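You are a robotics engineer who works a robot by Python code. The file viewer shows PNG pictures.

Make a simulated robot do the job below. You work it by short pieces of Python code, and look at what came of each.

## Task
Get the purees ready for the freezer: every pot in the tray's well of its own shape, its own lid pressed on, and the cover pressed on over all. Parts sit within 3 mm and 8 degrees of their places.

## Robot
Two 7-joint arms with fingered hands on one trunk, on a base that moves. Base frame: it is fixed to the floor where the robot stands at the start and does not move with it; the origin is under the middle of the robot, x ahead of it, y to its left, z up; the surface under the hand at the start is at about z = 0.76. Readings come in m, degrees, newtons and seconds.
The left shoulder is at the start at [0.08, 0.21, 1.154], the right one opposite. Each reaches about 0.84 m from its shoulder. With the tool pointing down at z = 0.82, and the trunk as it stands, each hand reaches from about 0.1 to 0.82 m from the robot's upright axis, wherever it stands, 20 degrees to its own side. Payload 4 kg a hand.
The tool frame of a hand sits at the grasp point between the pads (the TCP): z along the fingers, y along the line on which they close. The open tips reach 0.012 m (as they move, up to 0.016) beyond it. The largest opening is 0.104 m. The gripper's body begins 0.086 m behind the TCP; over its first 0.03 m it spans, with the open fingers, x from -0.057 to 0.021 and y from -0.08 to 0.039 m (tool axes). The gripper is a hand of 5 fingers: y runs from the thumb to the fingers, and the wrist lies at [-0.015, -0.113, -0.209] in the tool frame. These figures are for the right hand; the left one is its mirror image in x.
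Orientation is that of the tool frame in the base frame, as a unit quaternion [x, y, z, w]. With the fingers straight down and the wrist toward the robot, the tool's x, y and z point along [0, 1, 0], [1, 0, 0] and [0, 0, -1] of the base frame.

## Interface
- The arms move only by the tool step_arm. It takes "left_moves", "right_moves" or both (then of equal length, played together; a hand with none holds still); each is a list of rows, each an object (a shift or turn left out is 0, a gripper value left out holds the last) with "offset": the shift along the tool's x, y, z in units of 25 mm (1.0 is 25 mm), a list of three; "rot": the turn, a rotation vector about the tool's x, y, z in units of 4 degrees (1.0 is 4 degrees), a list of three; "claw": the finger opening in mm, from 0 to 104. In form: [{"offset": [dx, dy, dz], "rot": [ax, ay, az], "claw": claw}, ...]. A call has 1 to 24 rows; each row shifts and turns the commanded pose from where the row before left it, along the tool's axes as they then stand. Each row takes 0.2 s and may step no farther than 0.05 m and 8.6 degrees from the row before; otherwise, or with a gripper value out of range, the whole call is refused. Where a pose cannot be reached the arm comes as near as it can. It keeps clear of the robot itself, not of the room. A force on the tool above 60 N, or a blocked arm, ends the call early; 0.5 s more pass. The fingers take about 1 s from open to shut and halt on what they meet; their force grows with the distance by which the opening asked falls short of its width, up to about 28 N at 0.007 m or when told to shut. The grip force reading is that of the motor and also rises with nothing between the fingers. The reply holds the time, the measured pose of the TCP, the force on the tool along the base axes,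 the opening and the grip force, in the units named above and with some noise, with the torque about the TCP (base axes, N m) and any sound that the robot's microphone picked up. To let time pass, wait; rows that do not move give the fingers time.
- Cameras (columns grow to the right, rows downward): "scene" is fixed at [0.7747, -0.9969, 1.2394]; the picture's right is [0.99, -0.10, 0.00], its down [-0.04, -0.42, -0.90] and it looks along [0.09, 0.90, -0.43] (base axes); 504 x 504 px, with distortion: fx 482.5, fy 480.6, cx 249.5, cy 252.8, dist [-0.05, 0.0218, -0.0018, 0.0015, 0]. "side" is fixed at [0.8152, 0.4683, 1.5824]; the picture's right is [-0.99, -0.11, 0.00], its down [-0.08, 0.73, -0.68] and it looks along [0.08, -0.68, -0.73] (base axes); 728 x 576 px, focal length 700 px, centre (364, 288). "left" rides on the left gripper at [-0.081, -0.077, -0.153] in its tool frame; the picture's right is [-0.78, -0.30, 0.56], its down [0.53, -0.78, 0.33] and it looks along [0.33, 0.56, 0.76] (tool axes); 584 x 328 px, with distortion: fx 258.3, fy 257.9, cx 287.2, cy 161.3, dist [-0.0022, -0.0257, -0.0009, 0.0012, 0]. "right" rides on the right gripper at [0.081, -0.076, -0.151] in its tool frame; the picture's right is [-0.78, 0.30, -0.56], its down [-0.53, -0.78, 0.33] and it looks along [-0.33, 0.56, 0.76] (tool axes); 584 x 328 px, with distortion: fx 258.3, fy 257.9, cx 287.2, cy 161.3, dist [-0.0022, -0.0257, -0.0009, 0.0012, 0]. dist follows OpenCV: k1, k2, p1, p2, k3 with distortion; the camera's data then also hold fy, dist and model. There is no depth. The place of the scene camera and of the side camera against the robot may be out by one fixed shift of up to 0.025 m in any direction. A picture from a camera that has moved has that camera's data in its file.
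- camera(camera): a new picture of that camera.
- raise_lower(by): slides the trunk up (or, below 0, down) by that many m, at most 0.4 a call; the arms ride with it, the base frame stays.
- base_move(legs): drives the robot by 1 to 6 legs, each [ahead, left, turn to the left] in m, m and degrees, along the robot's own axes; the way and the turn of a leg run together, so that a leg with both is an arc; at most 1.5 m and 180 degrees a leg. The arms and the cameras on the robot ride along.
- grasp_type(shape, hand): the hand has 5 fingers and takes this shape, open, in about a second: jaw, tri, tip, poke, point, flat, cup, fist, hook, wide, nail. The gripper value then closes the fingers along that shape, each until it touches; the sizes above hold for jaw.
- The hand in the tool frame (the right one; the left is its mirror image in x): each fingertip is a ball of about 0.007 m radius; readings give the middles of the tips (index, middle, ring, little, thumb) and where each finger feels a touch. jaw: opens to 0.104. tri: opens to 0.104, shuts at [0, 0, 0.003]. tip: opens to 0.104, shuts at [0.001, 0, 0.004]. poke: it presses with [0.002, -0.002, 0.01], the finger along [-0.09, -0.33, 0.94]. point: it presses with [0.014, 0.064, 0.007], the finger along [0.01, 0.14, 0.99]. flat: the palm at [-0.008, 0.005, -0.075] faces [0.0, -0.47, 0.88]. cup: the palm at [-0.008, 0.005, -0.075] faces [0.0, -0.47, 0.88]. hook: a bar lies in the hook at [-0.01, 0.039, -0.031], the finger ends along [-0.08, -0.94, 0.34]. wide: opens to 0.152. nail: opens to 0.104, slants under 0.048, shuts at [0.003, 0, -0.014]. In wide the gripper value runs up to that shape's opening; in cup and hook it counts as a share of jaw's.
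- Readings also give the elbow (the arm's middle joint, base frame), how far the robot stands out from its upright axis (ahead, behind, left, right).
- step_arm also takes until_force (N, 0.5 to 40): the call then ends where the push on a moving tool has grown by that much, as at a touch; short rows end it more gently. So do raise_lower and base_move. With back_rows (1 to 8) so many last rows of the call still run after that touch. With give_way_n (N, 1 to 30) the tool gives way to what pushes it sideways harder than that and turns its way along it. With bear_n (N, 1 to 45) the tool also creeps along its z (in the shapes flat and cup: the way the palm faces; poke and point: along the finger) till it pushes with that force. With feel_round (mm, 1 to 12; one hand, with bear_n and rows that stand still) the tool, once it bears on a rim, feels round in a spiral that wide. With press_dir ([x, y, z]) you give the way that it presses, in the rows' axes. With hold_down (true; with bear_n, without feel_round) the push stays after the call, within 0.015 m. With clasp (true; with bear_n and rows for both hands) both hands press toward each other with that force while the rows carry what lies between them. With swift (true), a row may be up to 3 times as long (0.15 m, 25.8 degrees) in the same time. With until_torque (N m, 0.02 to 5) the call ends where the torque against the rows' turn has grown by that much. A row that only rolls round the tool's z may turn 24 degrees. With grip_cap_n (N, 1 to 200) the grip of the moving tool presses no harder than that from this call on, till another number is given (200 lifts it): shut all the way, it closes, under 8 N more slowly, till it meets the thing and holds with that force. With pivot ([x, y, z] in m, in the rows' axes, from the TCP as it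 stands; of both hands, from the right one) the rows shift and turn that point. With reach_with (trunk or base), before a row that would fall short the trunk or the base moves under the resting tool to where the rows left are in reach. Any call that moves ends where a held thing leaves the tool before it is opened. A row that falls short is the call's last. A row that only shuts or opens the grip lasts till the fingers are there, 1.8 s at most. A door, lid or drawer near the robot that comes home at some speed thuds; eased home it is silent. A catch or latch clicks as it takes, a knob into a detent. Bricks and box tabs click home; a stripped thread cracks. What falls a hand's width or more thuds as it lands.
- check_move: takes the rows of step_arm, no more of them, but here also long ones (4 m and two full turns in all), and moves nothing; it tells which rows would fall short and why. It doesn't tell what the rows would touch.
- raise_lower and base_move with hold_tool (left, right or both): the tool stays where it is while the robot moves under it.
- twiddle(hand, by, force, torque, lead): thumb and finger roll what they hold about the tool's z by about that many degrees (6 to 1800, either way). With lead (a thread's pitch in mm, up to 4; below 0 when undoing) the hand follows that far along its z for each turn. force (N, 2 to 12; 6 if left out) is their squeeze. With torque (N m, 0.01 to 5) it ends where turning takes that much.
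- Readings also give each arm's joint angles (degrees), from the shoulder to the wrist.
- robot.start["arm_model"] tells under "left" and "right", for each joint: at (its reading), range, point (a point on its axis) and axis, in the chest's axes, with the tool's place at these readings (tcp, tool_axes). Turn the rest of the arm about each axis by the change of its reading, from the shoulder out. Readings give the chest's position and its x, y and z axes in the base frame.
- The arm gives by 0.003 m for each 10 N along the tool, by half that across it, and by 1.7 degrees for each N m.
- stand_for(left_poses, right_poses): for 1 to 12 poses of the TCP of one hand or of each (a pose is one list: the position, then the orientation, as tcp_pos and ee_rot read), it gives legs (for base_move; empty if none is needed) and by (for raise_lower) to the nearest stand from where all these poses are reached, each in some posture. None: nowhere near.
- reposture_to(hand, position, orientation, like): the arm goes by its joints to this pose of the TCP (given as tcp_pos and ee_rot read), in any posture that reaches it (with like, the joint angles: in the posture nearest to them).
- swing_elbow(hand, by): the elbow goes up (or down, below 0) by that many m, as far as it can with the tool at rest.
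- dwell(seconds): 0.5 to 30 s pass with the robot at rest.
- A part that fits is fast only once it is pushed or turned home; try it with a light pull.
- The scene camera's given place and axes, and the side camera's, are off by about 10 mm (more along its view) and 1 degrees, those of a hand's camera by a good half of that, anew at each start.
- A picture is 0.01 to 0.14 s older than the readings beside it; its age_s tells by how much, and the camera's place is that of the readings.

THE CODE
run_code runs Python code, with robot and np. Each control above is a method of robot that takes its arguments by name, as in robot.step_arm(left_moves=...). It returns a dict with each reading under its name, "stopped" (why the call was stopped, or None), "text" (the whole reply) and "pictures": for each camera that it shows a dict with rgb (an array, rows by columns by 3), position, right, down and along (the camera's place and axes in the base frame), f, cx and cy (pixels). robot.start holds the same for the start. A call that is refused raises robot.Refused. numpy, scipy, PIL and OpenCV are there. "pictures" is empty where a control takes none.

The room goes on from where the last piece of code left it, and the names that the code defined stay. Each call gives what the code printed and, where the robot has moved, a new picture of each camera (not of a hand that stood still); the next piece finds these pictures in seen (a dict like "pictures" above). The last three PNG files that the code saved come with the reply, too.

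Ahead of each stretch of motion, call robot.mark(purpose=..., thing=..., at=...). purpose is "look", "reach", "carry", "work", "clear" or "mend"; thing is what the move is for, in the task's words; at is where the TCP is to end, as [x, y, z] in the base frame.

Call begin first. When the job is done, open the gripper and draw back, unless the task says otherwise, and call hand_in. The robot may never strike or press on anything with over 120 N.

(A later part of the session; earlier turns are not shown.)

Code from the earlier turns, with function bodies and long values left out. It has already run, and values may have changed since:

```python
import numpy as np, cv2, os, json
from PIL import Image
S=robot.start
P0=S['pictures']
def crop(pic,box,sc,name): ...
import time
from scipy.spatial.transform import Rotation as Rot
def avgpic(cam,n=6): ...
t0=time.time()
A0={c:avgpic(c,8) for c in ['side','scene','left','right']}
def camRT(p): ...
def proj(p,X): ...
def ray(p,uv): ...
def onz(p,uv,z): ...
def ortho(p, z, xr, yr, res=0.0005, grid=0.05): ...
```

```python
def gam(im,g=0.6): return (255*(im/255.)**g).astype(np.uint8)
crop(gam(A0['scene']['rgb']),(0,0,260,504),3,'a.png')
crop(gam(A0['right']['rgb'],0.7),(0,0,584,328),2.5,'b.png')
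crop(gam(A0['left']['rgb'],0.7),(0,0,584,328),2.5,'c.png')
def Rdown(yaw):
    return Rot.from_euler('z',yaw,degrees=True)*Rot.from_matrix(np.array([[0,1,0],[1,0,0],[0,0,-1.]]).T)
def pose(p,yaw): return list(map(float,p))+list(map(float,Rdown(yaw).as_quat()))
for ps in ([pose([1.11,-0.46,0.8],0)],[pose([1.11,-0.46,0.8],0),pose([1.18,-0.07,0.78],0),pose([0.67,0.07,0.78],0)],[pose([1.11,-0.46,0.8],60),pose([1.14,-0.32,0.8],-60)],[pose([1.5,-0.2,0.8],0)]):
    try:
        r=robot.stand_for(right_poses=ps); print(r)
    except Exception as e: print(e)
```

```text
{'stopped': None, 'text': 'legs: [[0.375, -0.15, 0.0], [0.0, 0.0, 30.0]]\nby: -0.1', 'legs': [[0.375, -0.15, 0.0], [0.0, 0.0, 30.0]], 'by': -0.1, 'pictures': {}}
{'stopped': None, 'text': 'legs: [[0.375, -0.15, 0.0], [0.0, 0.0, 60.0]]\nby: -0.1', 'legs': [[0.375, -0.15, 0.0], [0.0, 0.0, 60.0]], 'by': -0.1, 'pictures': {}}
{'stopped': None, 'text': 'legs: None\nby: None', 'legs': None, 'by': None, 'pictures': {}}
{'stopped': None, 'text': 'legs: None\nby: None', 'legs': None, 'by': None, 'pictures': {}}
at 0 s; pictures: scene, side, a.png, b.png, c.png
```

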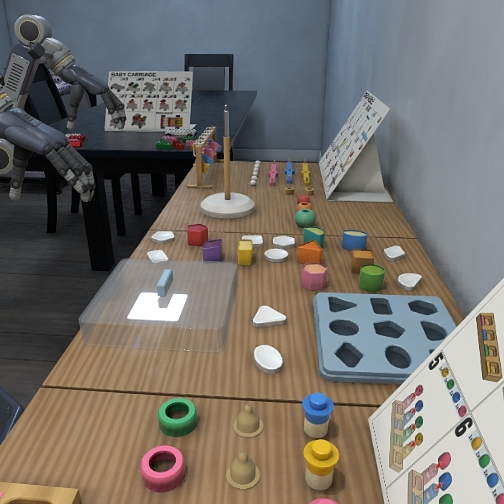

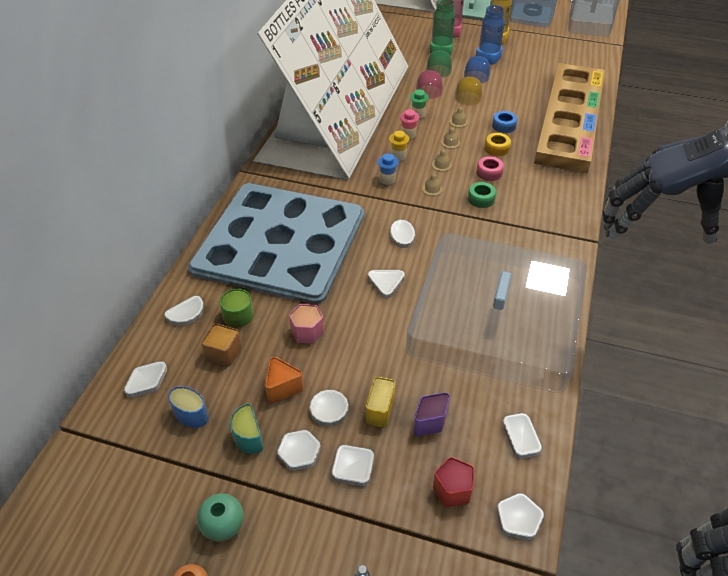

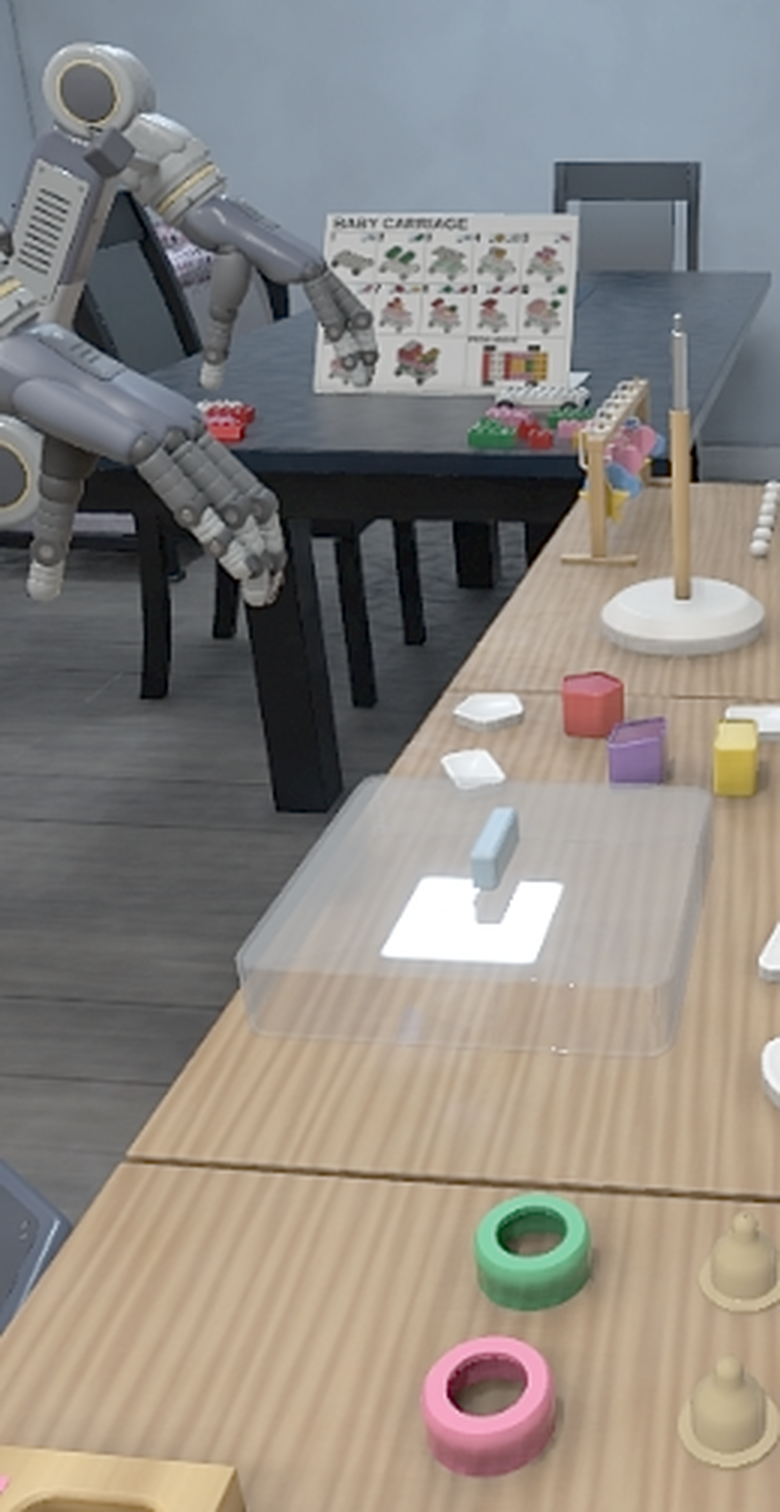

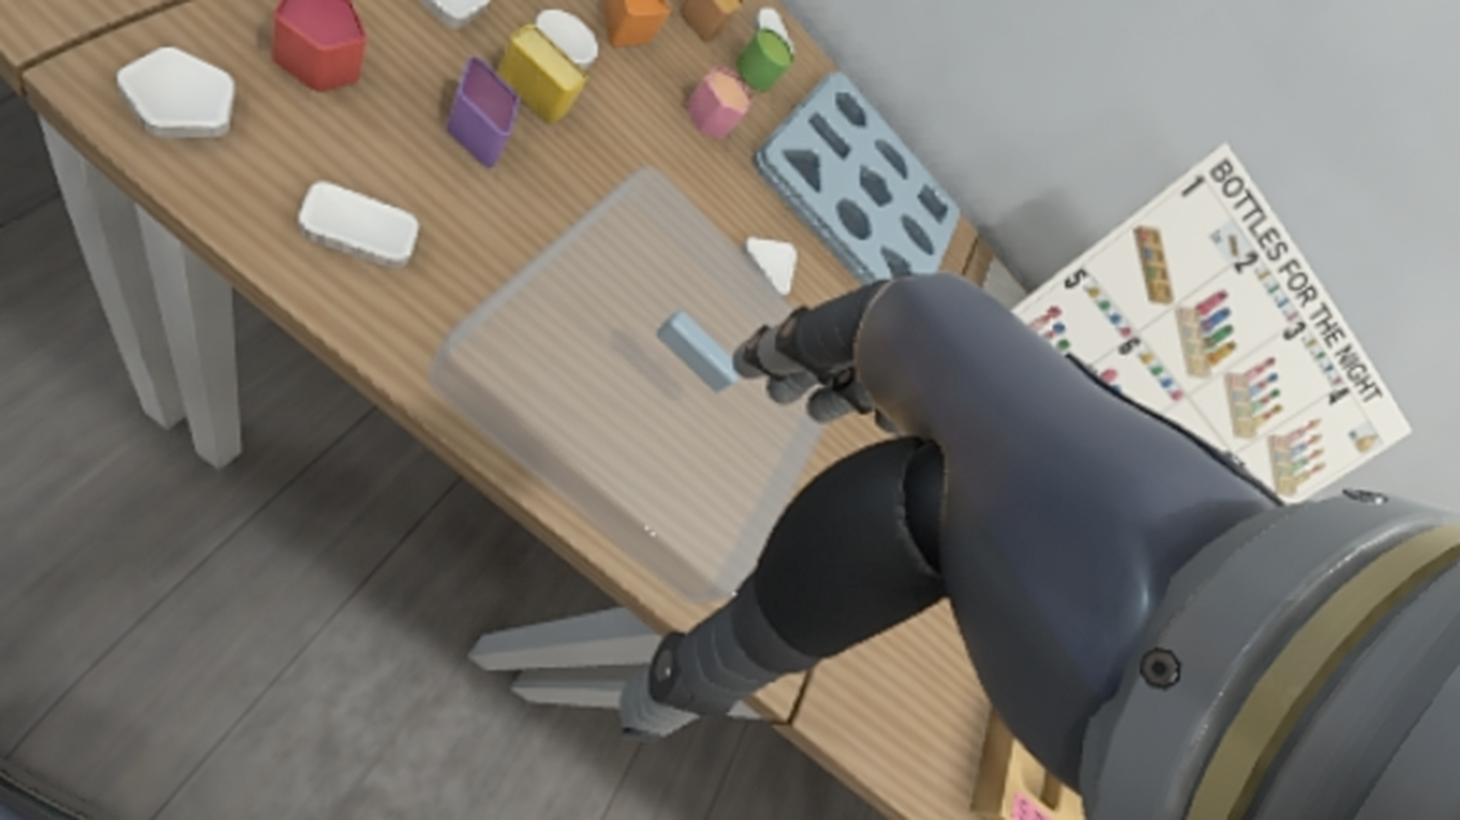

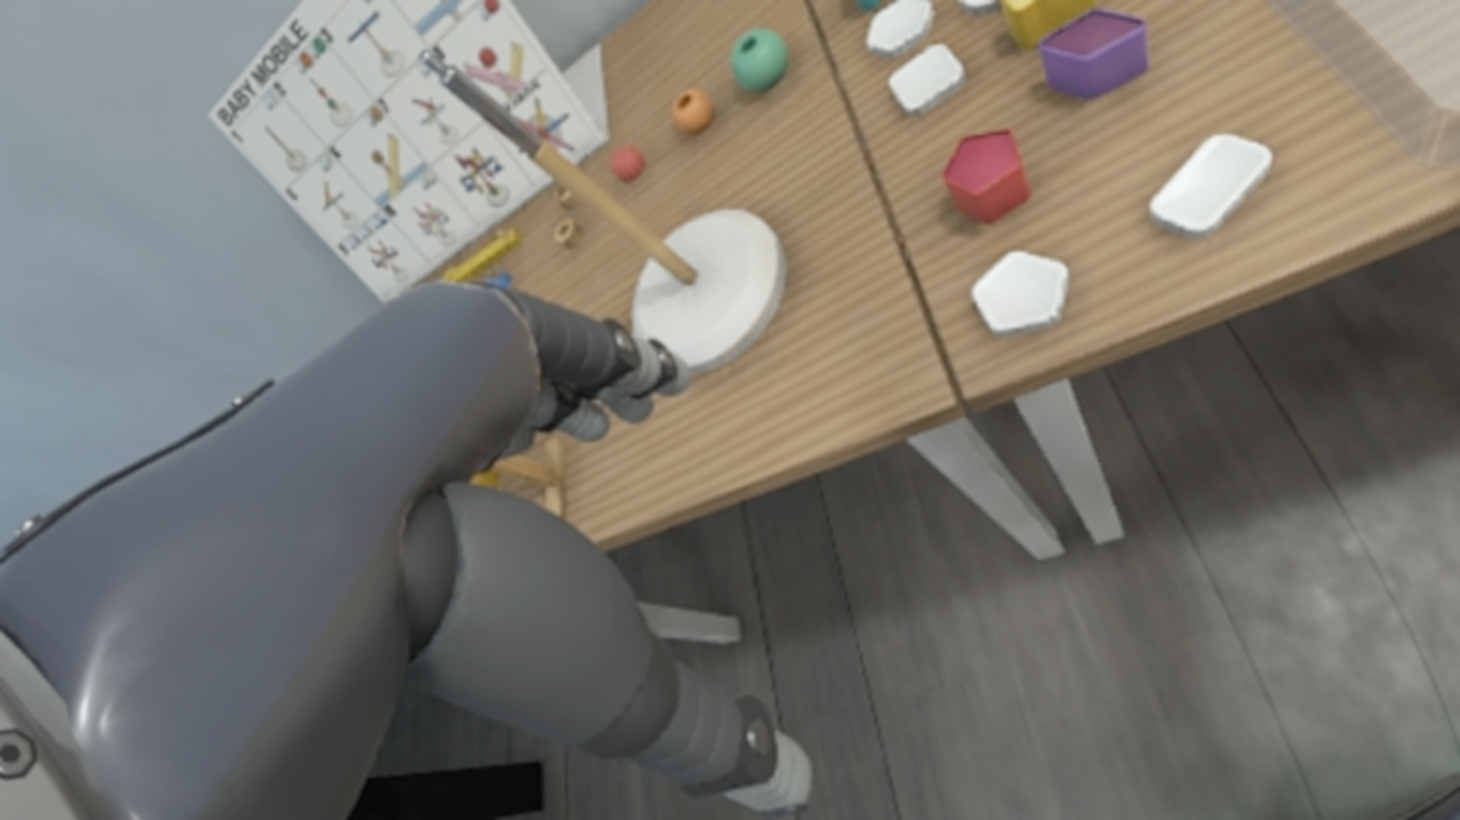

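```python
from scipy.optimize import least_squares
def o2px(p,c,r): return proj(p,np.array([1.2-r*0.0006,0.2-c*0.0006,0.77]))
pk={'side':{'w':dict(hex=(890,92),half=(1010,118),sq=(1131,138),rect=(867,213),pent=(988,235),oval=(1109,258),tri=(846,336),circ=(965,356),rho=(1087,378)),
 'l':dict(hex=(319,411),circ=(435,461),sq=(296,533),pent=(218,885),rect=(410,895),tri=(846,553),oval=(1040,583),half=(682,52)),
 'p':dict(oval=(415,130),half=(372,283),tri=(508,331),sq=(605,160),circ=(730,170),hex=(697,362),rect=(480,575),rho=(458,695),pent=(292,748))},
'scene':{'w':dict(hex=(787,52),half=(911,77),rect=(765,177),pent=(890,198),oval=(1017,220),tri=(743,304),circ=(868,323),rho=(994,346)),
 'l':dict(hex=(232,395),circ=(355,444),pent=(133,883),rect=(327,892),tri=(778,531),oval=(982,560)),
 'p':dict(oval=(183,83),half=(145,242),tri=(290,290),sq=(385,113),circ=(518,121),hex=(490,321),rect=(257,554),rho=(232,683),pent=(62,741))},
'right':{'w':dict(hex=(873,71),half=(990,96),sq=(1110,112),rect=(852,188),pent=(971,209),oval=(1087,229),tri=(832,308),circ=(947,326)),
 'l':dict(circ=(445,447),pent=(244,857),rect=(424,866),tri=(840,533)),'p':dict(circ=(693,97),hex=(662,290),rect=(449,505),rho=(428,625))}}
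obs=[]
for c in pk:
    for k in pk[c]:
        for n,(cc,rr) in pk[c][k].items(): obs.append((c,k,n,o2px(A0[c],cc,rr)))
for k,n,uv in [('l','pent',(1021,290)),('l','rect',(1211,183)),('l','sq',(926,77)),('l','hex',(899,25)),('p','pent',(985,161)),('p','rho',(1094,36))]:
    obs.append(('left',k,n,(np.array(uv)+.5)/2.5-.5))
obs.append(('side','l','rho',(np.array([139,623])+.5)/3-.5+[100,170])); obs.append(('scene','l','rho',(np.array([1297,205])+.5)/4-.5+[70,200]))
keys=sorted({(k,n) for _,k,n,_ in obs}); cams=['side','scene','right','left']
def adj(p,d):
    R,c=camRT(p); R2=Rot.from_rotvec(d[3:]).as_matrix()@R
    q=dict(p); q['right'],q['down'],q['along']=R2; q['position']=c+d[:3]@R; return q
x0=np.zeros(24+3+2*len(keys)); x0[24:27]=[0.785,0.775,0.80]
for c,k,n,uv in obs:
    if c=='side': i=keys.index((k,n)); x0[27+2*i:29+2*i]=onz(A0[c],uv,0.78)[:2]
def res(x):
    cs={c:adj(A0[c],x[6*i:6*i+6]) for i,c in enumerate(cams)}; r=[]
    for c,k,n,uv in obs:
        i=keys.index((k,n)); X=np.r_[x[27+2*i:29+2*i],x[24+'wlp'.index(k)]]
        r+=list((proj(cs[c],X)-uv)/0.6)
    for i,c in enumerate(cams):
        s=(0.015,0.012) if i<2 else (0.004,0.007)
        r+=list(x[6*i:6*i+3]/s[0])+list(x[6*i+3:6*i+6]/s[1])
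    return np.array(r)
s=least_squares(res,x0,loss='soft_l1'); x=s.x
np.set_printoptions(precision=4,suppress=True,linewidth=160)
print(np.sqrt(np.mean(s.fun**2)),x[:24].reshape(4,6),x[24:27])
C0={c:adj(A0[c],x[6*i:6*i+6]) for i,c in enumerate(cams)}; cam0=x[:24].reshape(4,6).copy()
XY={k:x[27+2*i:29+2*i] for i,k in enumerate(keys)}
for k in keys: print(k,XY[k])
f=lambda u:(np.array(u)+.5)/2.5-.5
for u in [(218,468),(240,458),(200,460),(165,428),(470,657),(485,668),(512,690)]: print('R foot',u,onz(C0['right'],f(u),0.0))
for u in [(1095,544),(1122,538),(1038,560),(1063,553)]: print('L foot',u,onz(C0['left'],f(u),0.0))
for u in [(25,70),(795,708)]: print('corner',onz(C0['right'],f(u),0.76))
for u in [(0,762),(60,795),(110,818)]: print('base rim',[onz(C0['right'],f(u),z) for z in (0.0,0.15,0.3)])
Image.fromarray(ortho(C0['side'],x[24],(0.9,1.2),(-0.54,-0.22),0.0003)).save('a.png')
Image.fromarray(ortho(C0['side'],x[25],(0.6,1.24),(-0.48,0.12),0.0005)).save('b.png')
Image.fromarray(ortho(C0['side'],x[26],(0.68,1.16),(-0.28,0.1),0.0004)).save('c.png')
```

```text
0.5301170103355153 [[-0.0117  0.0042  0.0068  0.0005  0.0036  0.0072]
 [ 0.0013  0.0214  0.0022  0.0011 -0.0076  0.0003]
 [-0.0009  0.002  -0.0168  0.0009  0.0046  0.    ]
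 [-0.     -0.0035  0.0021  0.0007 -0.0021  0.0045]] [0.7737 0.7664 0.7945]
('l', 'circ') [ 0.9368 -0.0572]
('l', 'half') [ 1.1817 -0.2022]
('l', 'hex') [0.9659 0.0126]
('l', 'oval') [ 0.8668 -0.4194]
('l', 'pent') [0.6834 0.0696]
('l', 'rect') [ 0.6774 -0.0442]
('l', 'rho') [ 1.2    -0.0717]
('l', 'sq') [0.8934 0.0254]
('l', 'tri') [ 0.884  -0.3029]
('p', 'circ') [ 1.1013 -0.2063]
('p', 'half') [ 1.0355 -0.002 ]
('p', 'hex') [ 0.9915 -0.1891]
('p', 'oval') [ 1.1231 -0.0255]
('p', 'pent') [0.7665 0.0417]
('p', 'rect') [ 0.8674 -0.0654]
('p', 'rho') [ 0.7979 -0.0537]
('p', 'sq') [ 1.1064 -0.1347]
('p', 'tri') [ 1.0086 -0.0807]
('w', 'circ') [ 1.0005 -0.3649]
('w', 'half') [ 1.1408 -0.3901]
('w', 'hex') [ 1.1557 -0.3192]
('w', 'oval') [ 1.0589 -0.4496]
('w', 'pent') [ 1.0717 -0.3781]
('w', 'rect') [ 1.0843 -0.3065]
('w', 'rho') [ 0.9873 -0.4368]
('w', 'sq') [ 1.1297 -0.4623]
('w', 'tri') [ 1.0116 -0.2945]
R foot (218, 468) [0.6666 0.0666 0.    ]
R foot (240, 458) [0.6931 0.0525 0.    ]
R foot (200, 460) [0.6651 0.0916 0.    ]
R foot (165, 428) [0.6817 0.1538 0.    ]
R foot (470, 657) [ 0.5803 -0.3899  0.    ]
R foot (485, 668) [ 0.5747 -0.4198  0.    ]
R foot (512, 690) [ 0.5614 -0.4761  0.    ]
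L foot (1095, 544) [0.6704 0.1149 0.    ]
L foot (1122, 538) [0.6613 0.0777 0.    ]
L foot (1038, 560) [0.6857 0.2002 0.    ]
L foot (1063, 553) [0.6788 0.1621 0.    ]
corner [0.6435 0.1295 0.76  ]
corner [ 0.5444 -0.4401  0.76  ]
base rim [array([0.2378, 0.0665, 0.    ]), array([0.2653, 0.0394, 0.15  ]), array([0.2928, 0.0122, 0.3   ])]
base rim [array([ 0.238 , -0.0153,  0.    ]), array([ 0.2654, -0.0317,  0.15  ]), array([ 0.2929, -0.048 ,  0.3   ])]
base rim [array([ 0.2381, -0.0796,  0.    ]), array([ 0.2656, -0.0875,  0.15  ]), array([ 0.293 , -0.0954,  0.3   ])]
at 0 s; pictures: a.png, b.png, c.png
```

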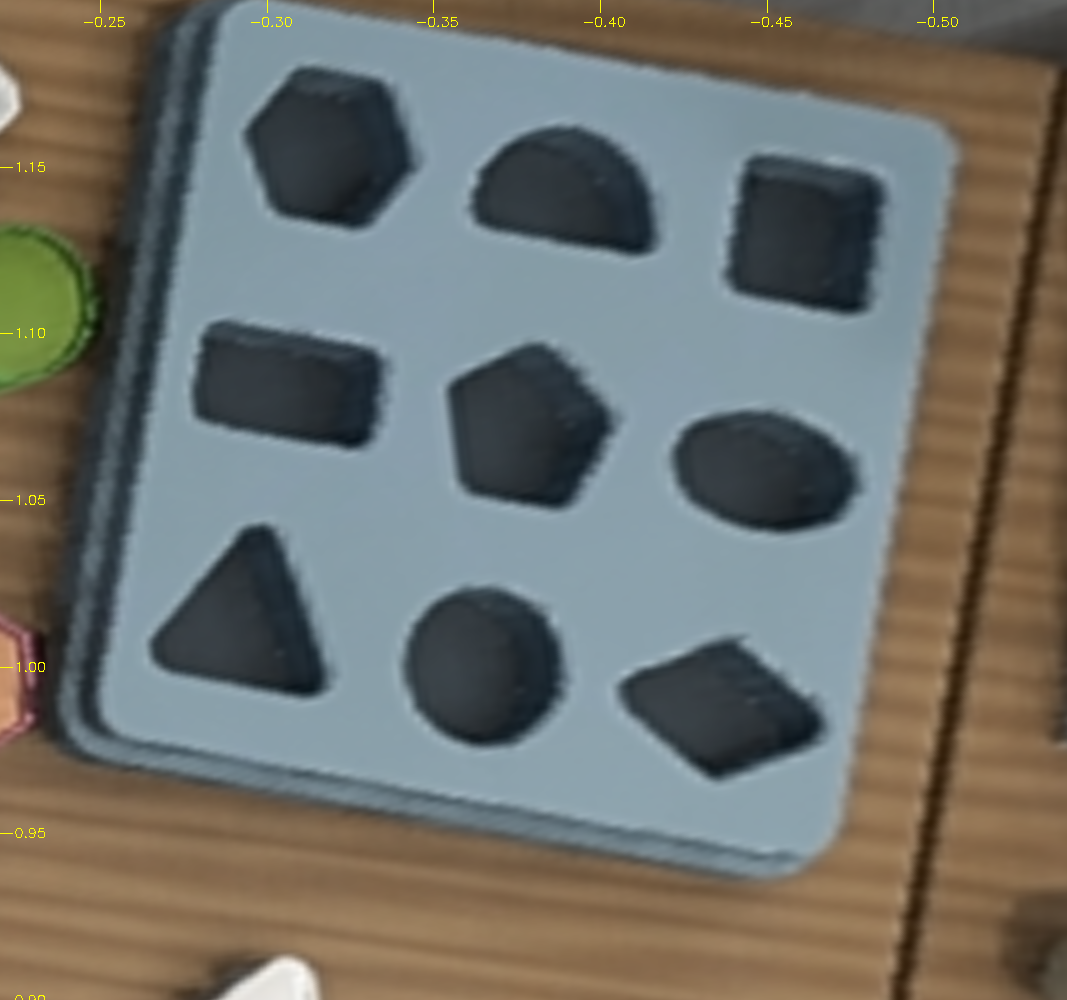

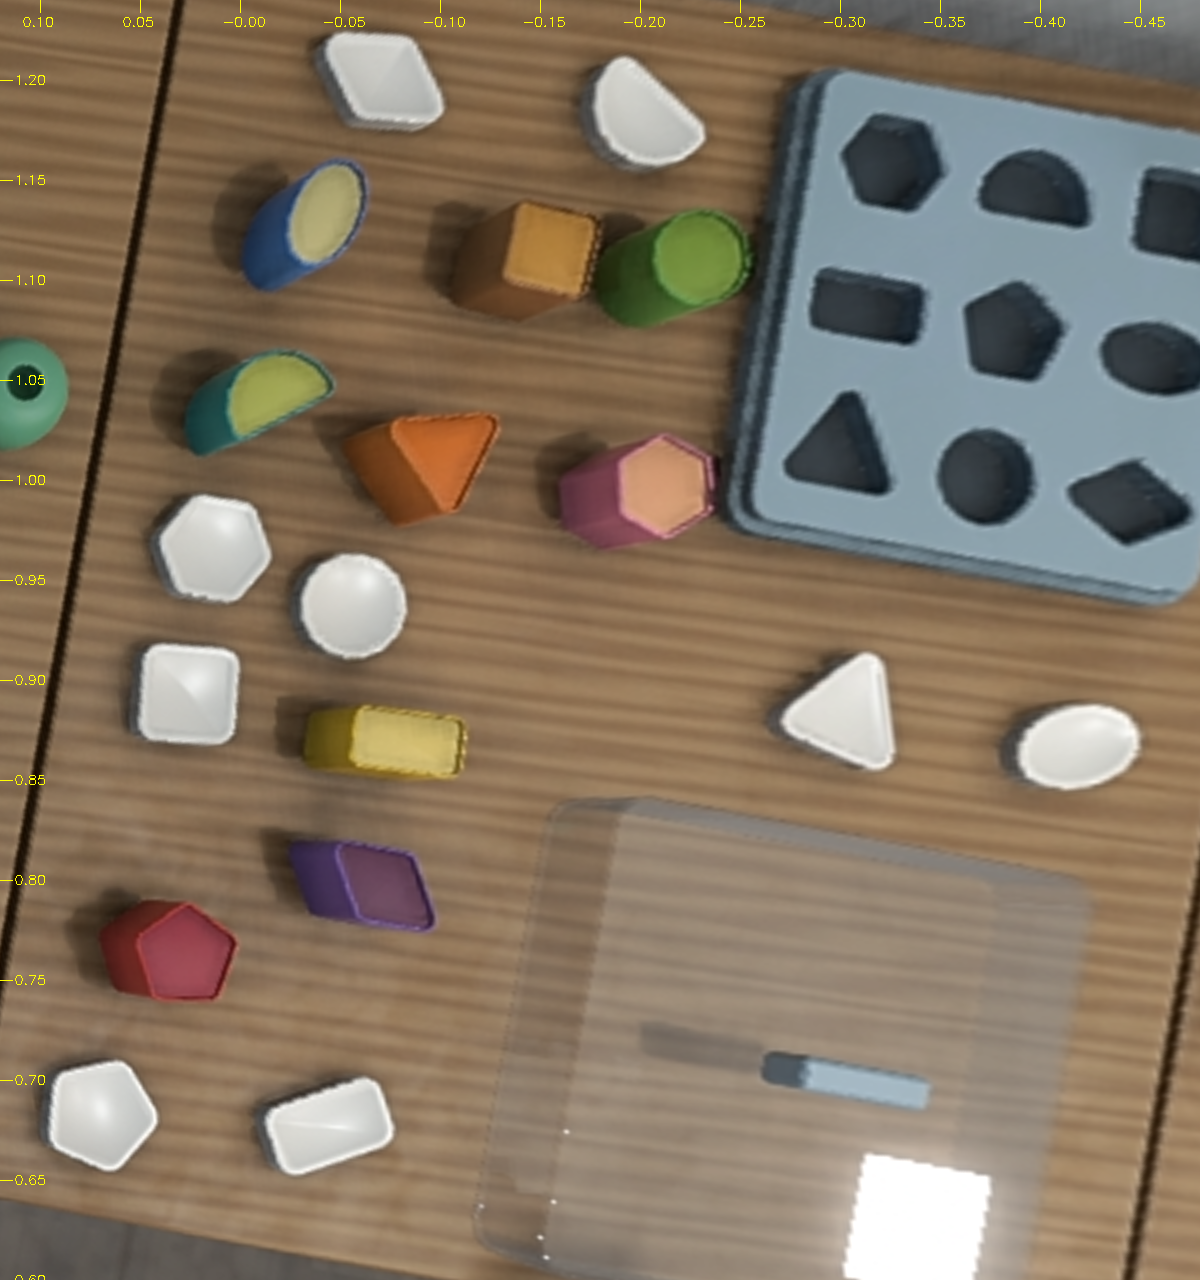

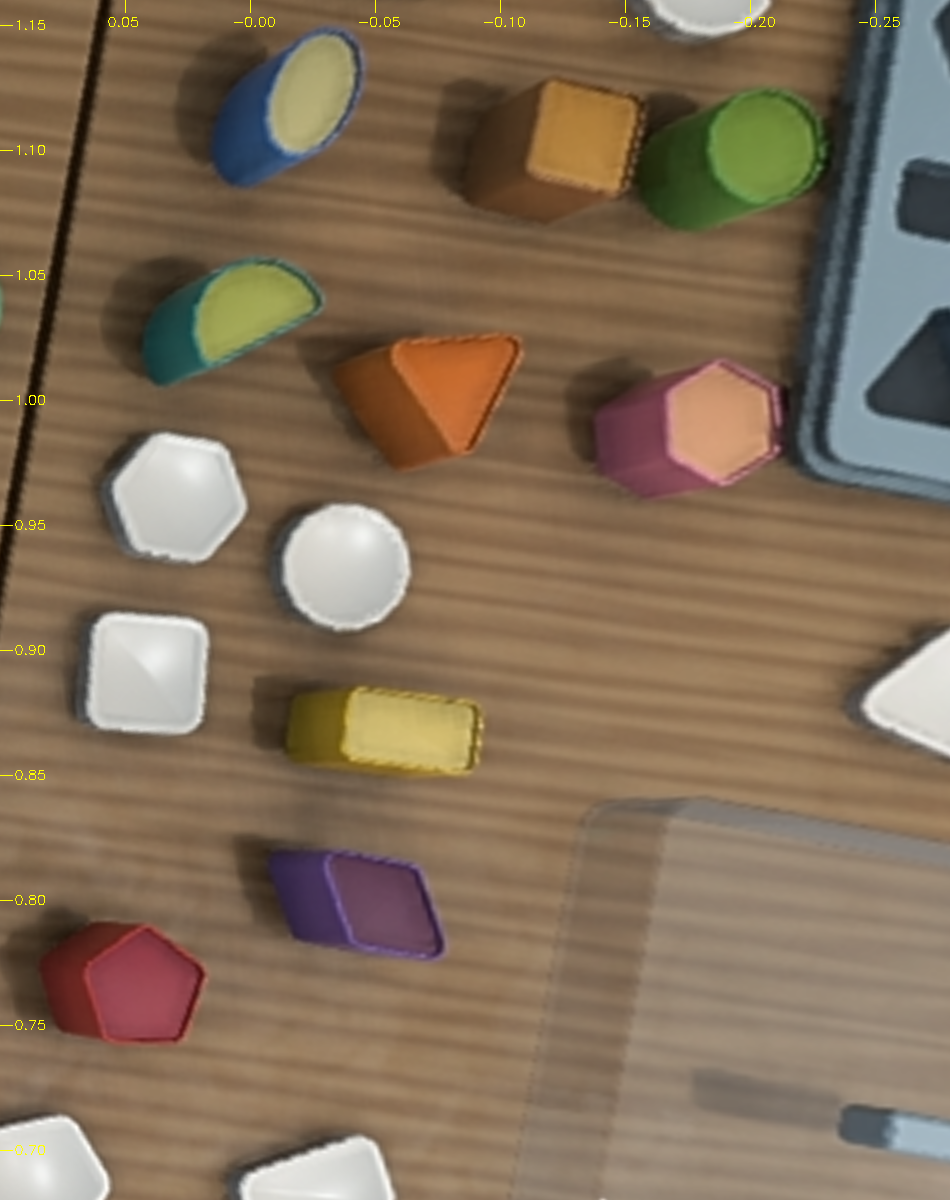

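```python
TH=np.radians(-9.85); U=np.array([np.cos(TH),np.sin(TH)]); V=np.array([-np.sin(TH),np.cos(TH)])
def uv2xy(u,v): return u*U+v*V
for u,v,yaw in [(1.2,-0.05,0),(1.25,-0.05,0),(1.3,-0.05,0),(1.35,-0.05,0),(1.4,-0.05,0),(1.19,-0.26,0),(1.19,-0.26,40),(1.19,-0.26,-80),(1.19,-0.26,80),(1.19,-0.117,-70),(1.19,-0.117,70),(1.2,0.25,0),(1.25,0.25,0),(1.2,-0.4,0),(1.25,0.6,0),(1.3,0.6,0)]:
    t0=time.time(); r=robot.stand_for(right_poses=[pose(list(uv2xy(u,v))+[0.8],yaw-10)])
    L=r['legs']; print((u,v,yaw),L,r['by'], None if not L else np.round([np.dot(L[0][:2],U),np.dot(L[0][:2],V)],3),round(time.time()-t0,1))
def tri(obs):
    A=np.zeros((3,3));b=np.zeros(3)
    for p,uv in obs:
        c,v=ray(p,np.array(uv,float)); M=np.eye(3)-np.outer(v,v); A+=M; b+=M@c
    return np.linalg.solve(A,b)
print('pole top',tri([(C0['scene'],(226,105)),(C0['left'],f((428,58)))]))
print('wall foot',onz(C0['side'],np.array([[100,372.],[235,180.],[62,428]]),0.755)@np.r_[U,0])
crop(gam(A0['scene']['rgb']),(0,360,100,504),6,'a.png')
crop(gam(A0['left']['rgb']),(484,268,584,328),6,'b.png')
```

```text
(1.2, -0.05, 0) [[0.375, -0.15, 0.0], [0.0, 0.0, 60.0]] -0.1 [ 0.395 -0.084] 0.3
(1.25, -0.05, 0) [[0.375, -0.15, 0.0], [0.0, 0.0, 60.0]] -0.1 [ 0.395 -0.084] 0.3
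(1.3, -0.05, 0) [[0.375, -0.15, 0.0], [0.0, 0.0, 60.0]] -0.1 [ 0.395 -0.084] 0.3
(1.35, -0.05, 0) None None None 0.3
(1.4, -0.05, 0) None None None 0.3
(1.19, -0.26, 0) [[0.375, -0.15, 0.0], [0.0, 0.0, 30.0]] -0.1 [ 0.395 -0.084] 0.3
(1.19, -0.26, 40) [[0.375, -0.15, 0.0], [0.0, 0.0, 30.0]] -0.1 [ 0.395 -0.084] 0.3
(1.19, -0.26, -80) [[0.375, -0.15, 0.0], [0.0, 0.0, 60.0]] -0.1 [ 0.395 -0.084] 0.5
(1.19, -0.26, 80) None None None 0.5
(1.19, -0.117, -70) [[0.375, -0.15, 0.0], [0.0, 0.0, 60.0]] -0.1 [ 0.395 -0.084] 0.5
(1.19, -0.117, 70) [[0.375, -0.15, 0.0], [0.0, 0.0, 60.0]] -0.1 [ 0.395 -0.084] 0.5
(1.2, 0.25, 0) [[0.6, 0.525, 0.0], [0.0, 0.0, 15.0]] -0.1 [0.501 0.62 ] 0.4
(1.25, 0.25, 0) [[0.6, 0.525, 0.0], [0.0, 0.0, 15.0]] -0.1 [0.501 0.62 ] 0.4
(1.2, -0.4, 0) [[0.375, -0.75, 0.0], [0.0, 0.0, 60.0]] 0.0 [ 0.498 -0.675] 0.6
(1.25, 0.6, 0) [[0.6, 0.525, 0.0], [0.0, 0.0, 30.0]] 0.0 [0.501 0.62 ] 0.4
(1.3, 0.6, 0) [[0.6, 0.525, 0.0], [0.0, 0.0, 30.0]] -0.1 [0.501 0.62 ] 0.3
pole top [0.8519 0.2631 1.0402]
wall foot [1.2685 1.2628 1.2679]
at 0 s; pictures: scene, side, a.png, b.png
```

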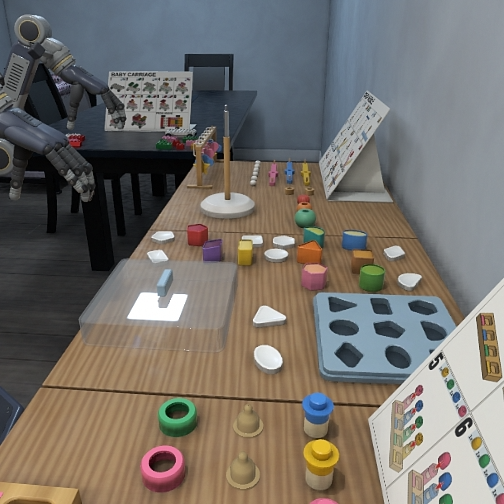

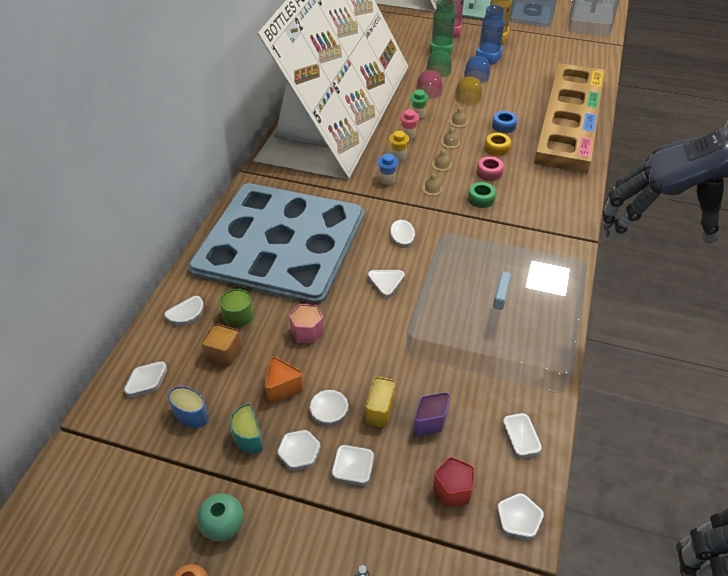

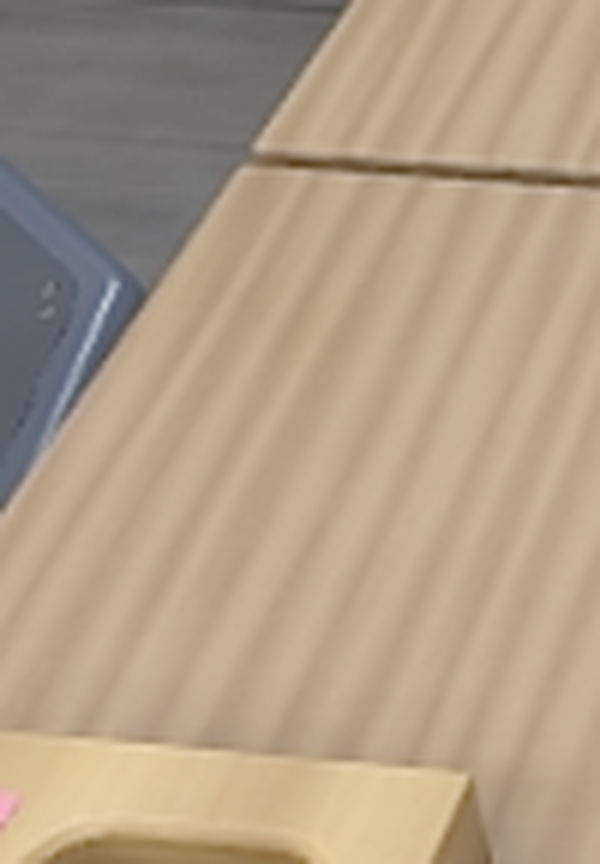

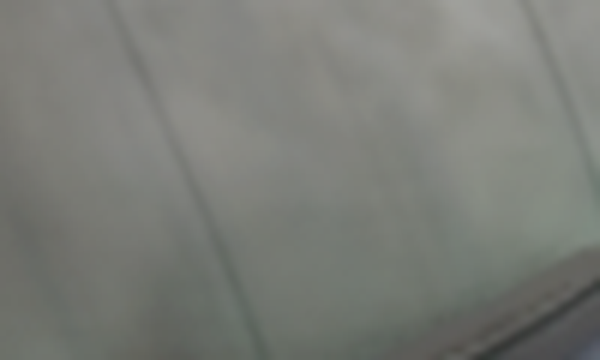

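```python
def wallview(p,u,vr=(-0.9,0.3),zr=(0.75,1.2),res=0.002):
    vs=np.arange(vr[1],vr[0],-res); zs=np.arange(zr[1],zr[0],-res); Z,Vv=np.meshgrid(zs,vs,indexing='ij')
    X=np.stack([u*U[0]+Vv*V[0],u*U[1]+Vv*V[1],Z],-1); uv=proj(p,X).astype(np.float32)
    return cv2.remap(p['f32'].astype(np.float32),uv[...,0],uv[...,1],cv2.INTER_CUBIC)
ims=[]
for c in ['side','right','scene']:
    w=wallview(C0[c],1.28).mean(-1); h=cv2.GaussianBlur(w,(0,0),1.5)-cv2.GaussianBlur(w,(0,0),14)
    ims.append(np.clip(128+h*35,0,255).astype(np.uint8))
Image.fromarray(np.vstack(ims)).resize((1200,1350)).save('a.png')
crop(gam(A0['scene']['rgb']),(230,0,430,260),5,'b.png')
for z in (0.15,0.2,0.25,0.3): print(z,onz(C0['scene'],np.array([[0,386.],[23.5,409.],[0,446]]),z))
```

```text
0.15 [[0.0908 0.3009 0.15  ]
 [0.2018 0.1846 0.15  ]
 [0.1804 0.0385 0.15  ]]
0.2 [[ 0.1228  0.2399  0.2   ]
 [ 0.2286  0.129   0.2   ]
 [ 0.2082 -0.0103  0.2   ]]
0.25 [[ 0.1548  0.1789  0.25  ]
 [ 0.2554  0.0734  0.25  ]
 [ 0.2361 -0.059   0.25  ]]
0.3 [[ 0.1869  0.1178  0.3   ]
 [ 0.2823  0.0178  0.3   ]
 [ 0.2639 -0.1078  0.3   ]]
at 0 s; pictures: a.png, b.png
```

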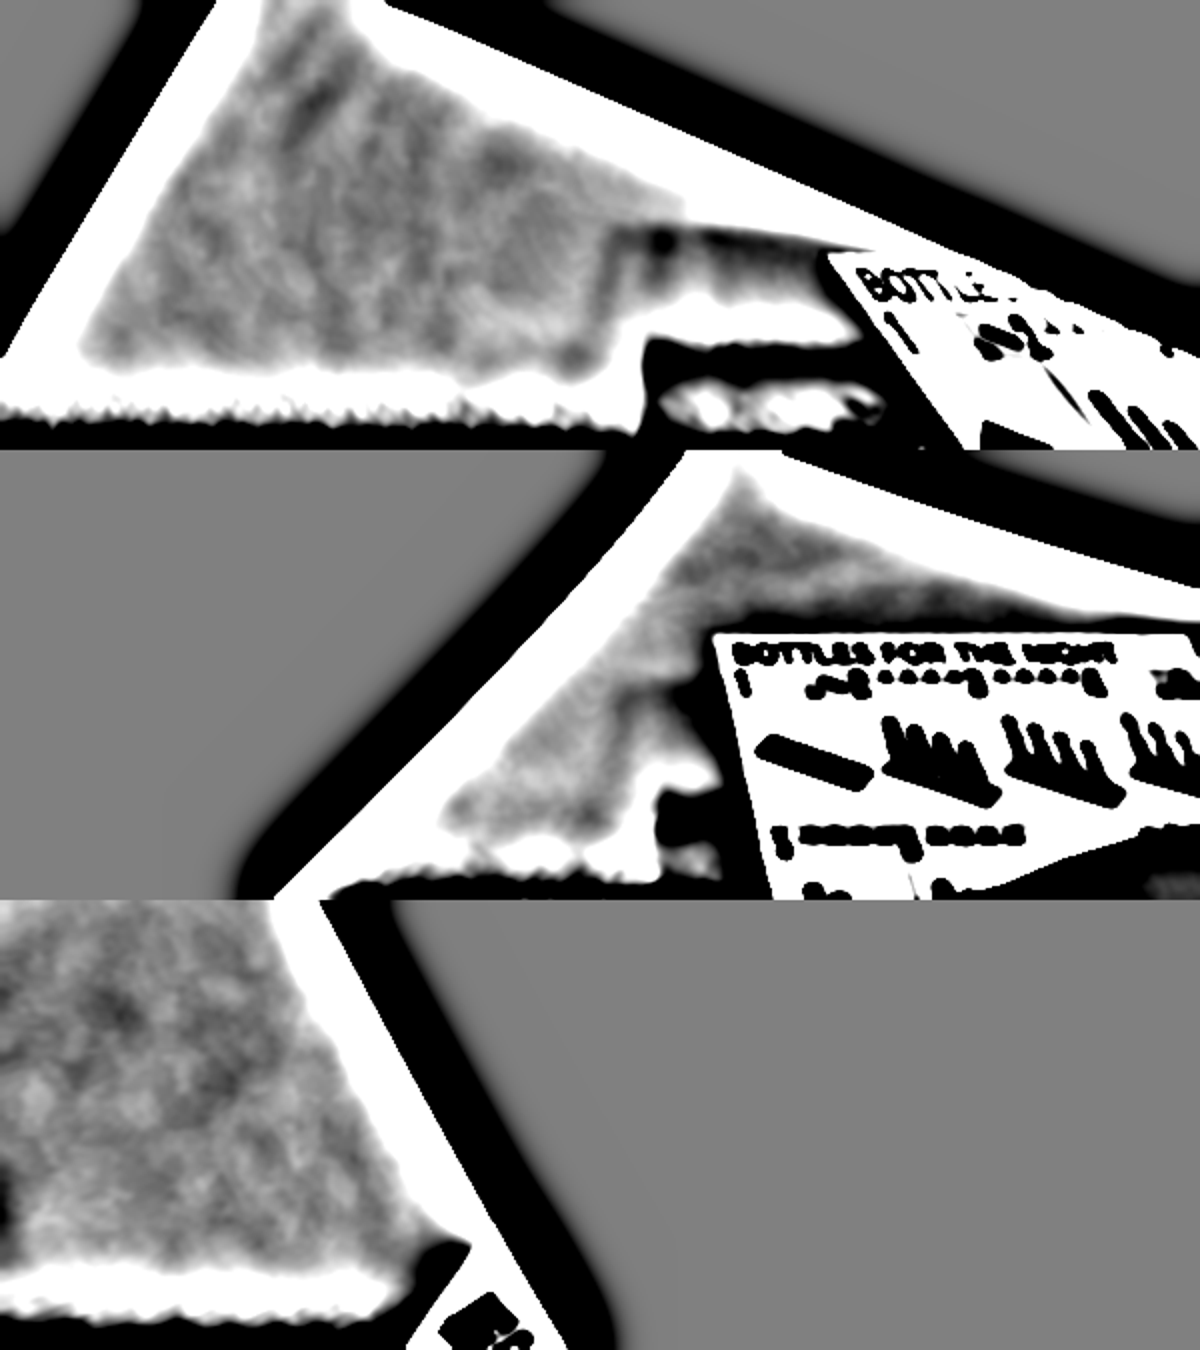

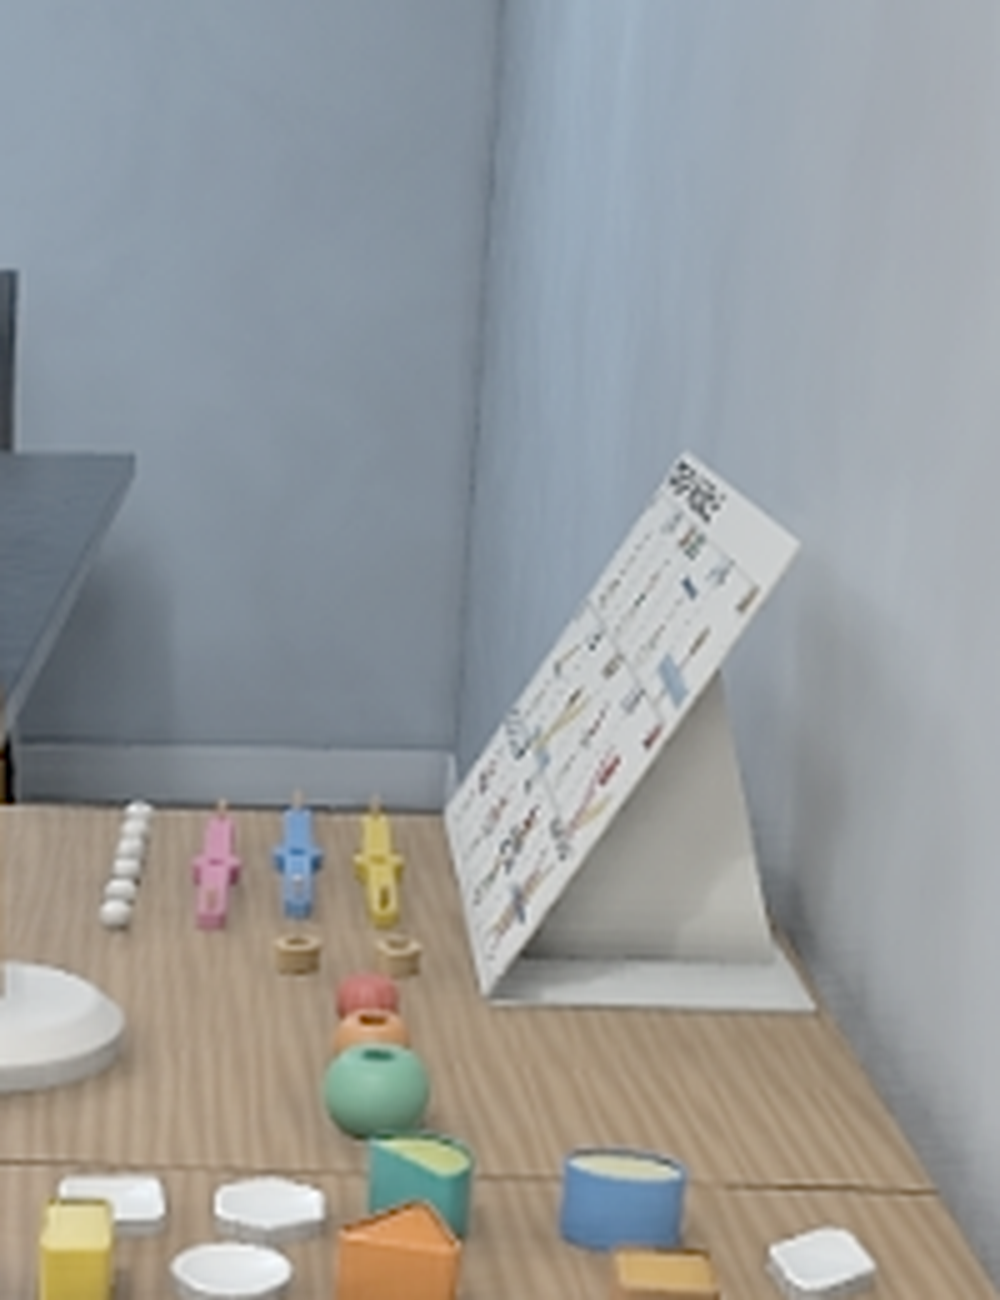

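```python
AM=S['arm_model']['right']
AX=np.array(AM['axis']); AX/=np.linalg.norm(AX,axis=1,keepdims=True); PT=np.array(AM['point']); Q0=np.array(AM['at']); RNG=np.array(AM['range'])
T0R=np.array(AM['tool_axes']).T; T0P=np.array(AM['tcp'])
def rodr(a,t):
    K=np.array([[0,-a[2],a[1]],[a[2],0,-a[0]],[-a[1],a[0],0]]); return np.eye(3)+np.sin(t)*K+(1-np.cos(t))*K@K
def fk(q):
    R=np.eye(3);t=np.zeros(3);pts=[];axs=[]
    for i in range(7):
        pts.append(R@PT[i]+t); axs.append(R@AX[i]); Ri=rodr(AX[i],np.radians(q[i]-Q0[i])); t=t+R@(PT[i]-Ri@PT[i]); R=R@Ri
    return R@T0P+t,R@T0R,np.array(pts),np.array(axs)
def ik(p,R,q,it=60):
    q=np.array(q,float)
    for _ in range(it):
        pp,RR,pts,axs=fk(q); e=np.r_[p-pp,0.3*Rot.from_matrix(R@RR.T).as_rotvec()]
        if np.linalg.norm(e)<2e-4: break
        J=np.vstack([np.cross(axs,pp-pts).T,0.3*axs.T])
        for k in range(2):
            dq=J.T@np.linalg.solve(J@J.T+1e-4*np.eye(6),e); bl=((q<=RNG[:,0]+2)&(dq<0))|((q>=RNG[:,1]-2)&(dq>0))
            if not bl.any(): break
            J[:,bl]=0
        dq=np.degrees(dq); dq*=min(1,12/max(1e-9,np.abs(dq).max())); q=np.clip(q+dq,RNG[:,0]+2,RNG[:,1]-2)
    return q,np.linalg.norm(e)
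print('wrist in tool',T0R.T@(PT[5]-T0P))
print('board',tri([(C0['side'],(258,33)),(C0['right'],f((1226,145)))])@np.array([[*U,0],[*V,0],[0,0,1]]).T, onz(C0['side'],np.array([[348,176.],[254,160]]),0.755)@np.array([[*U,0],[*V,0],[0,0,1]]).T)
jobs=[('p','hex',40,0),('p','sq',0,0),('p','circ',10,0),('p','rect',7,0),('p','oval',68,0),('p','half',36,0),('p','rho',2,34),('p','pent',8,0),('p','tri',71,0),
('l','tri',-11,0),('l','pent',62,0),('l','hex',4,0),('l','sq',9,0),('l','rect',27,0),('l','oval',24,0),('l','circ',10,0),('l','rho',8,34),('l','half',55,-90)]
def test(bu,bv,hd,dz,verbose=False):
    b=np.r_[uv2xy(bu,bv),1.1554+dz]; Rb=Rot.from_euler('z',hd,degrees=True).as_matrix(); out=[]
    for k,n,a,bb in jobs:
        for xy,ps,z,nm in [(XY[(k,n)],a,0.785 if k=='p' else 0.762,'pick'),(XY[('w',n)],bb,0.83,'put')]:
            p=Rb.T@(np.r_[xy,z]-b); R=Rb.T@Rdown(ps-9.85).as_matrix()
            az=np.degrees(np.arctan2(p[1]+.21,p[0]-.08)); q,e=ik(p,R,[-az,40,0,70,0,-80,0])
            el=Rb@fk(q)[2][3]+b
            out.append((k,n,nm,e,q,el))
            if verbose: print(k,n,nm,round(e,4),q.round(0),np.round([el[:2]@U,el[:2]@V,el[2]],3))
    print(bu,bv,hd,dz,'fail',[(k,n,nm,round(e,3)) for k,n,nm,e,q,el in out if e>1e-3],'min elbow bend',round(min(o[4][3] for o in out)),'min elbow z',round(min(o[5][2] for o in out),3))
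for hd in (15,25,35,45):
    for dz in (0,0.04): test(0.415,-0.055,hd,dz)
test(0.415,-0.055,30,0.03,True)
```

```text
wrist in tool [-0.015  -0.1134 -0.2092]
board [ 1.2119 -0.3875  1.0222] [[ 1.0647 -0.3957  0.755 ]
 [ 1.2529 -0.3902  0.755 ]]
0.415 -0.055 15 0 fail [('l', 'rho', 'pick', np.float64(0.027)), ('l', 'half', 'pick', np.float64(0.012)), ('l', 'half', 'put', np.float64(0.024))] min elbow bend 4 min elbow z 0.855
0.415 -0.055 15 0.04 fail [('p', 'oval', 'pick', np.float64(0.01)), ('l', 'rho', 'pick', np.float64(0.039)), ('l', 'half', 'pick', np.float64(0.024)), ('l', 'half', 'put', np.float64(0.031))] min elbow bend 4 min elbow z 0.895
0.415 -0.055 25 0 fail [] min elbow bend 4 min elbow z 0.855
0.415 -0.055 25 0.04 fail [('l', 'rho', 'pick', np.float64(0.009)), ('l', 'half', 'put', np.float64(0.008))] min elbow bend 4 min elbow z 0.895
0.415 -0.055 35 0 fail [] min elbow bend 27 min elbow z 0.855
0.415 -0.055 35 0.04 fail [] min elbow bend 20 min elbow z 0.895
0.415 -0.055 45 0 fail [] min elbow bend 36 min elbow z 0.855
0.415 -0.055 45 0.04 fail [] min elbow bend 31 min elbow z 0.895
p hex pick 0.0 [ 27.  13.   2.  94.  17. -74. -29.] [ 0.656 -0.155  0.889]
p hex put 0.0001 [ 35.  42.   0.  62.  -3. -67.   4.] [ 0.794 -0.152  0.949]
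p sq pick 0.0 [ 11.  34.   1.  66. -18. -67.  30.] [ 0.741 -0.095  0.925]
p sq put 0.0 [ 53.  44.   0.  58.   8. -66. -14.] [ 0.798 -0.21   0.956]
p circ pick 0.0 [ 23.  29.   0.  72.  -4. -65.   7.] [ 0.733 -0.13   0.914]
p circ put 0.0 [ 45.  16.   1.  99.   4. -79.  -6.] [ 0.674 -0.173  0.892]
p rect pick 0.0 [-14.   1.  -3. 106. -27. -82.  47.] [ 0.601 -0.179  0.885]
p rect put 0.0002 [ 35.  29.   0.  82.  -3. -74.   5.] [ 0.735 -0.155  0.913]
p oval pick 0.0 [ 14.  52.   1.  36.  27. -62. -50.] [ 0.81  -0.071  0.984]
p oval put 0.0 [ 55.  31.   1.  79.   9. -74. -15.] [ 0.742 -0.202  0.918]
p half pick 0.0 [  1.  30.   1.  72.  -2. -64.   3.] [ 0.71  -0.084  0.915]
p half put 0.0001 [ 44.  41.   0.  62.   3. -67.  -5.] [ 0.792 -0.18   0.948]
p rho pick 0.0 [-27.  -4.  -5. 110. -35. -92.  64.] [ 0.596 -0.203  0.887]
p rho put 0.0 [ 65.  27.   1.  84.  31. -91. -54.] [ 0.718 -0.218  0.91 ]
p pent pick 0.0 [-43.   9.  -2.  98. -36. -96.  69.] [ 0.613 -0.138  0.886]
p pent put 0.0 [ 45.  29.   1.  82.   3. -74.  -5.] [ 0.735 -0.177  0.913]
p tri pick 0.0001 [ 18.  26.   1.  76.  28. -78. -49.] [ 0.716 -0.124  0.908]
p tri put 0.0 [ 33.  16.   0.  99.  -4. -79.   5.] [ 0.673 -0.159  0.892]
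l tri pick 0.0 [ 34. -14.  -1. 114. -12. -65.  20.] [ 0.519 -0.177  0.899]
l tri put 0.0 [ 33.  16.   0.  99.  -4. -79.   5.] [ 0.673 -0.159  0.892]
l pent pick 0.0001 [-46.  -5.  -1. 107. -16. -69.  26.] [ 0.606 -0.21   0.888]
l pent put 0.0 [ 45.  29.   1.  82.   3. -74.  -5.] [ 0.735 -0.177  0.913]
l hex pick 0.0 [-15.  24.   1.  76. -29. -76.  52.] [ 0.667 -0.084  0.903]
l hex put 0.0001 [ 35.  42.   0.  62.  -3. -67.   4.] [ 0.794 -0.152  0.949]
l sq pick 0.0 [-23.  15.  -0.  86. -30. -79.  54.] [ 0.636 -0.114  0.891]
l sq put 0.0 [ 53.  44.   0.  58.   8. -66. -14.] [ 0.798 -0.21   0.956]
l rect pick 0.0 [-47. -20.  -9. 117. -37. -84.  68.] [ 0.606 -0.286  0.909]
l rect put 0.0002 [ 35.  29.   0.  82.  -3. -74.   5.] [ 0.735 -0.155  0.913]
l oval pick 0.0 [ 71.   0.   4. 102.  31. -83. -58.] [ 0.595 -0.156  0.886]
l oval put 0.0 [ 55.  31.   1.  79.   9. -74. -15.] [ 0.742 -0.202  0.918]
l circ pick 0.0 [ -7.  10.  -1.  93. -23. -73.  39.] [ 0.63  -0.144  0.887]
l circ put 0.0 [ 45.  16.   1.  99.   4. -79.  -6.] [ 0.674 -0.173  0.892]
l rho pick 0.0 [ 10.  60.  -1.  16. -18. -43.  32.] [ 0.827 -0.044  1.02 ]
l rho put 0.0 [ 65.  27.   1.  84.  31. -91. -54.] [ 0.718 -0.218  0.91 ]
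l half pick 0.0 [ 32.  58.   1.  21.  31. -57. -61.] [ 0.85  -0.135  1.01 ]
l half put 0.0 [ 30.  70.   4.  12. -41. -88. 102.] [ 0.879 -0.12   1.064]
0.415 -0.055 30 0.03 fail [] min elbow bend 12 min elbow z 0.885
at 0 s; pictures: none, as the robot has not moved
```

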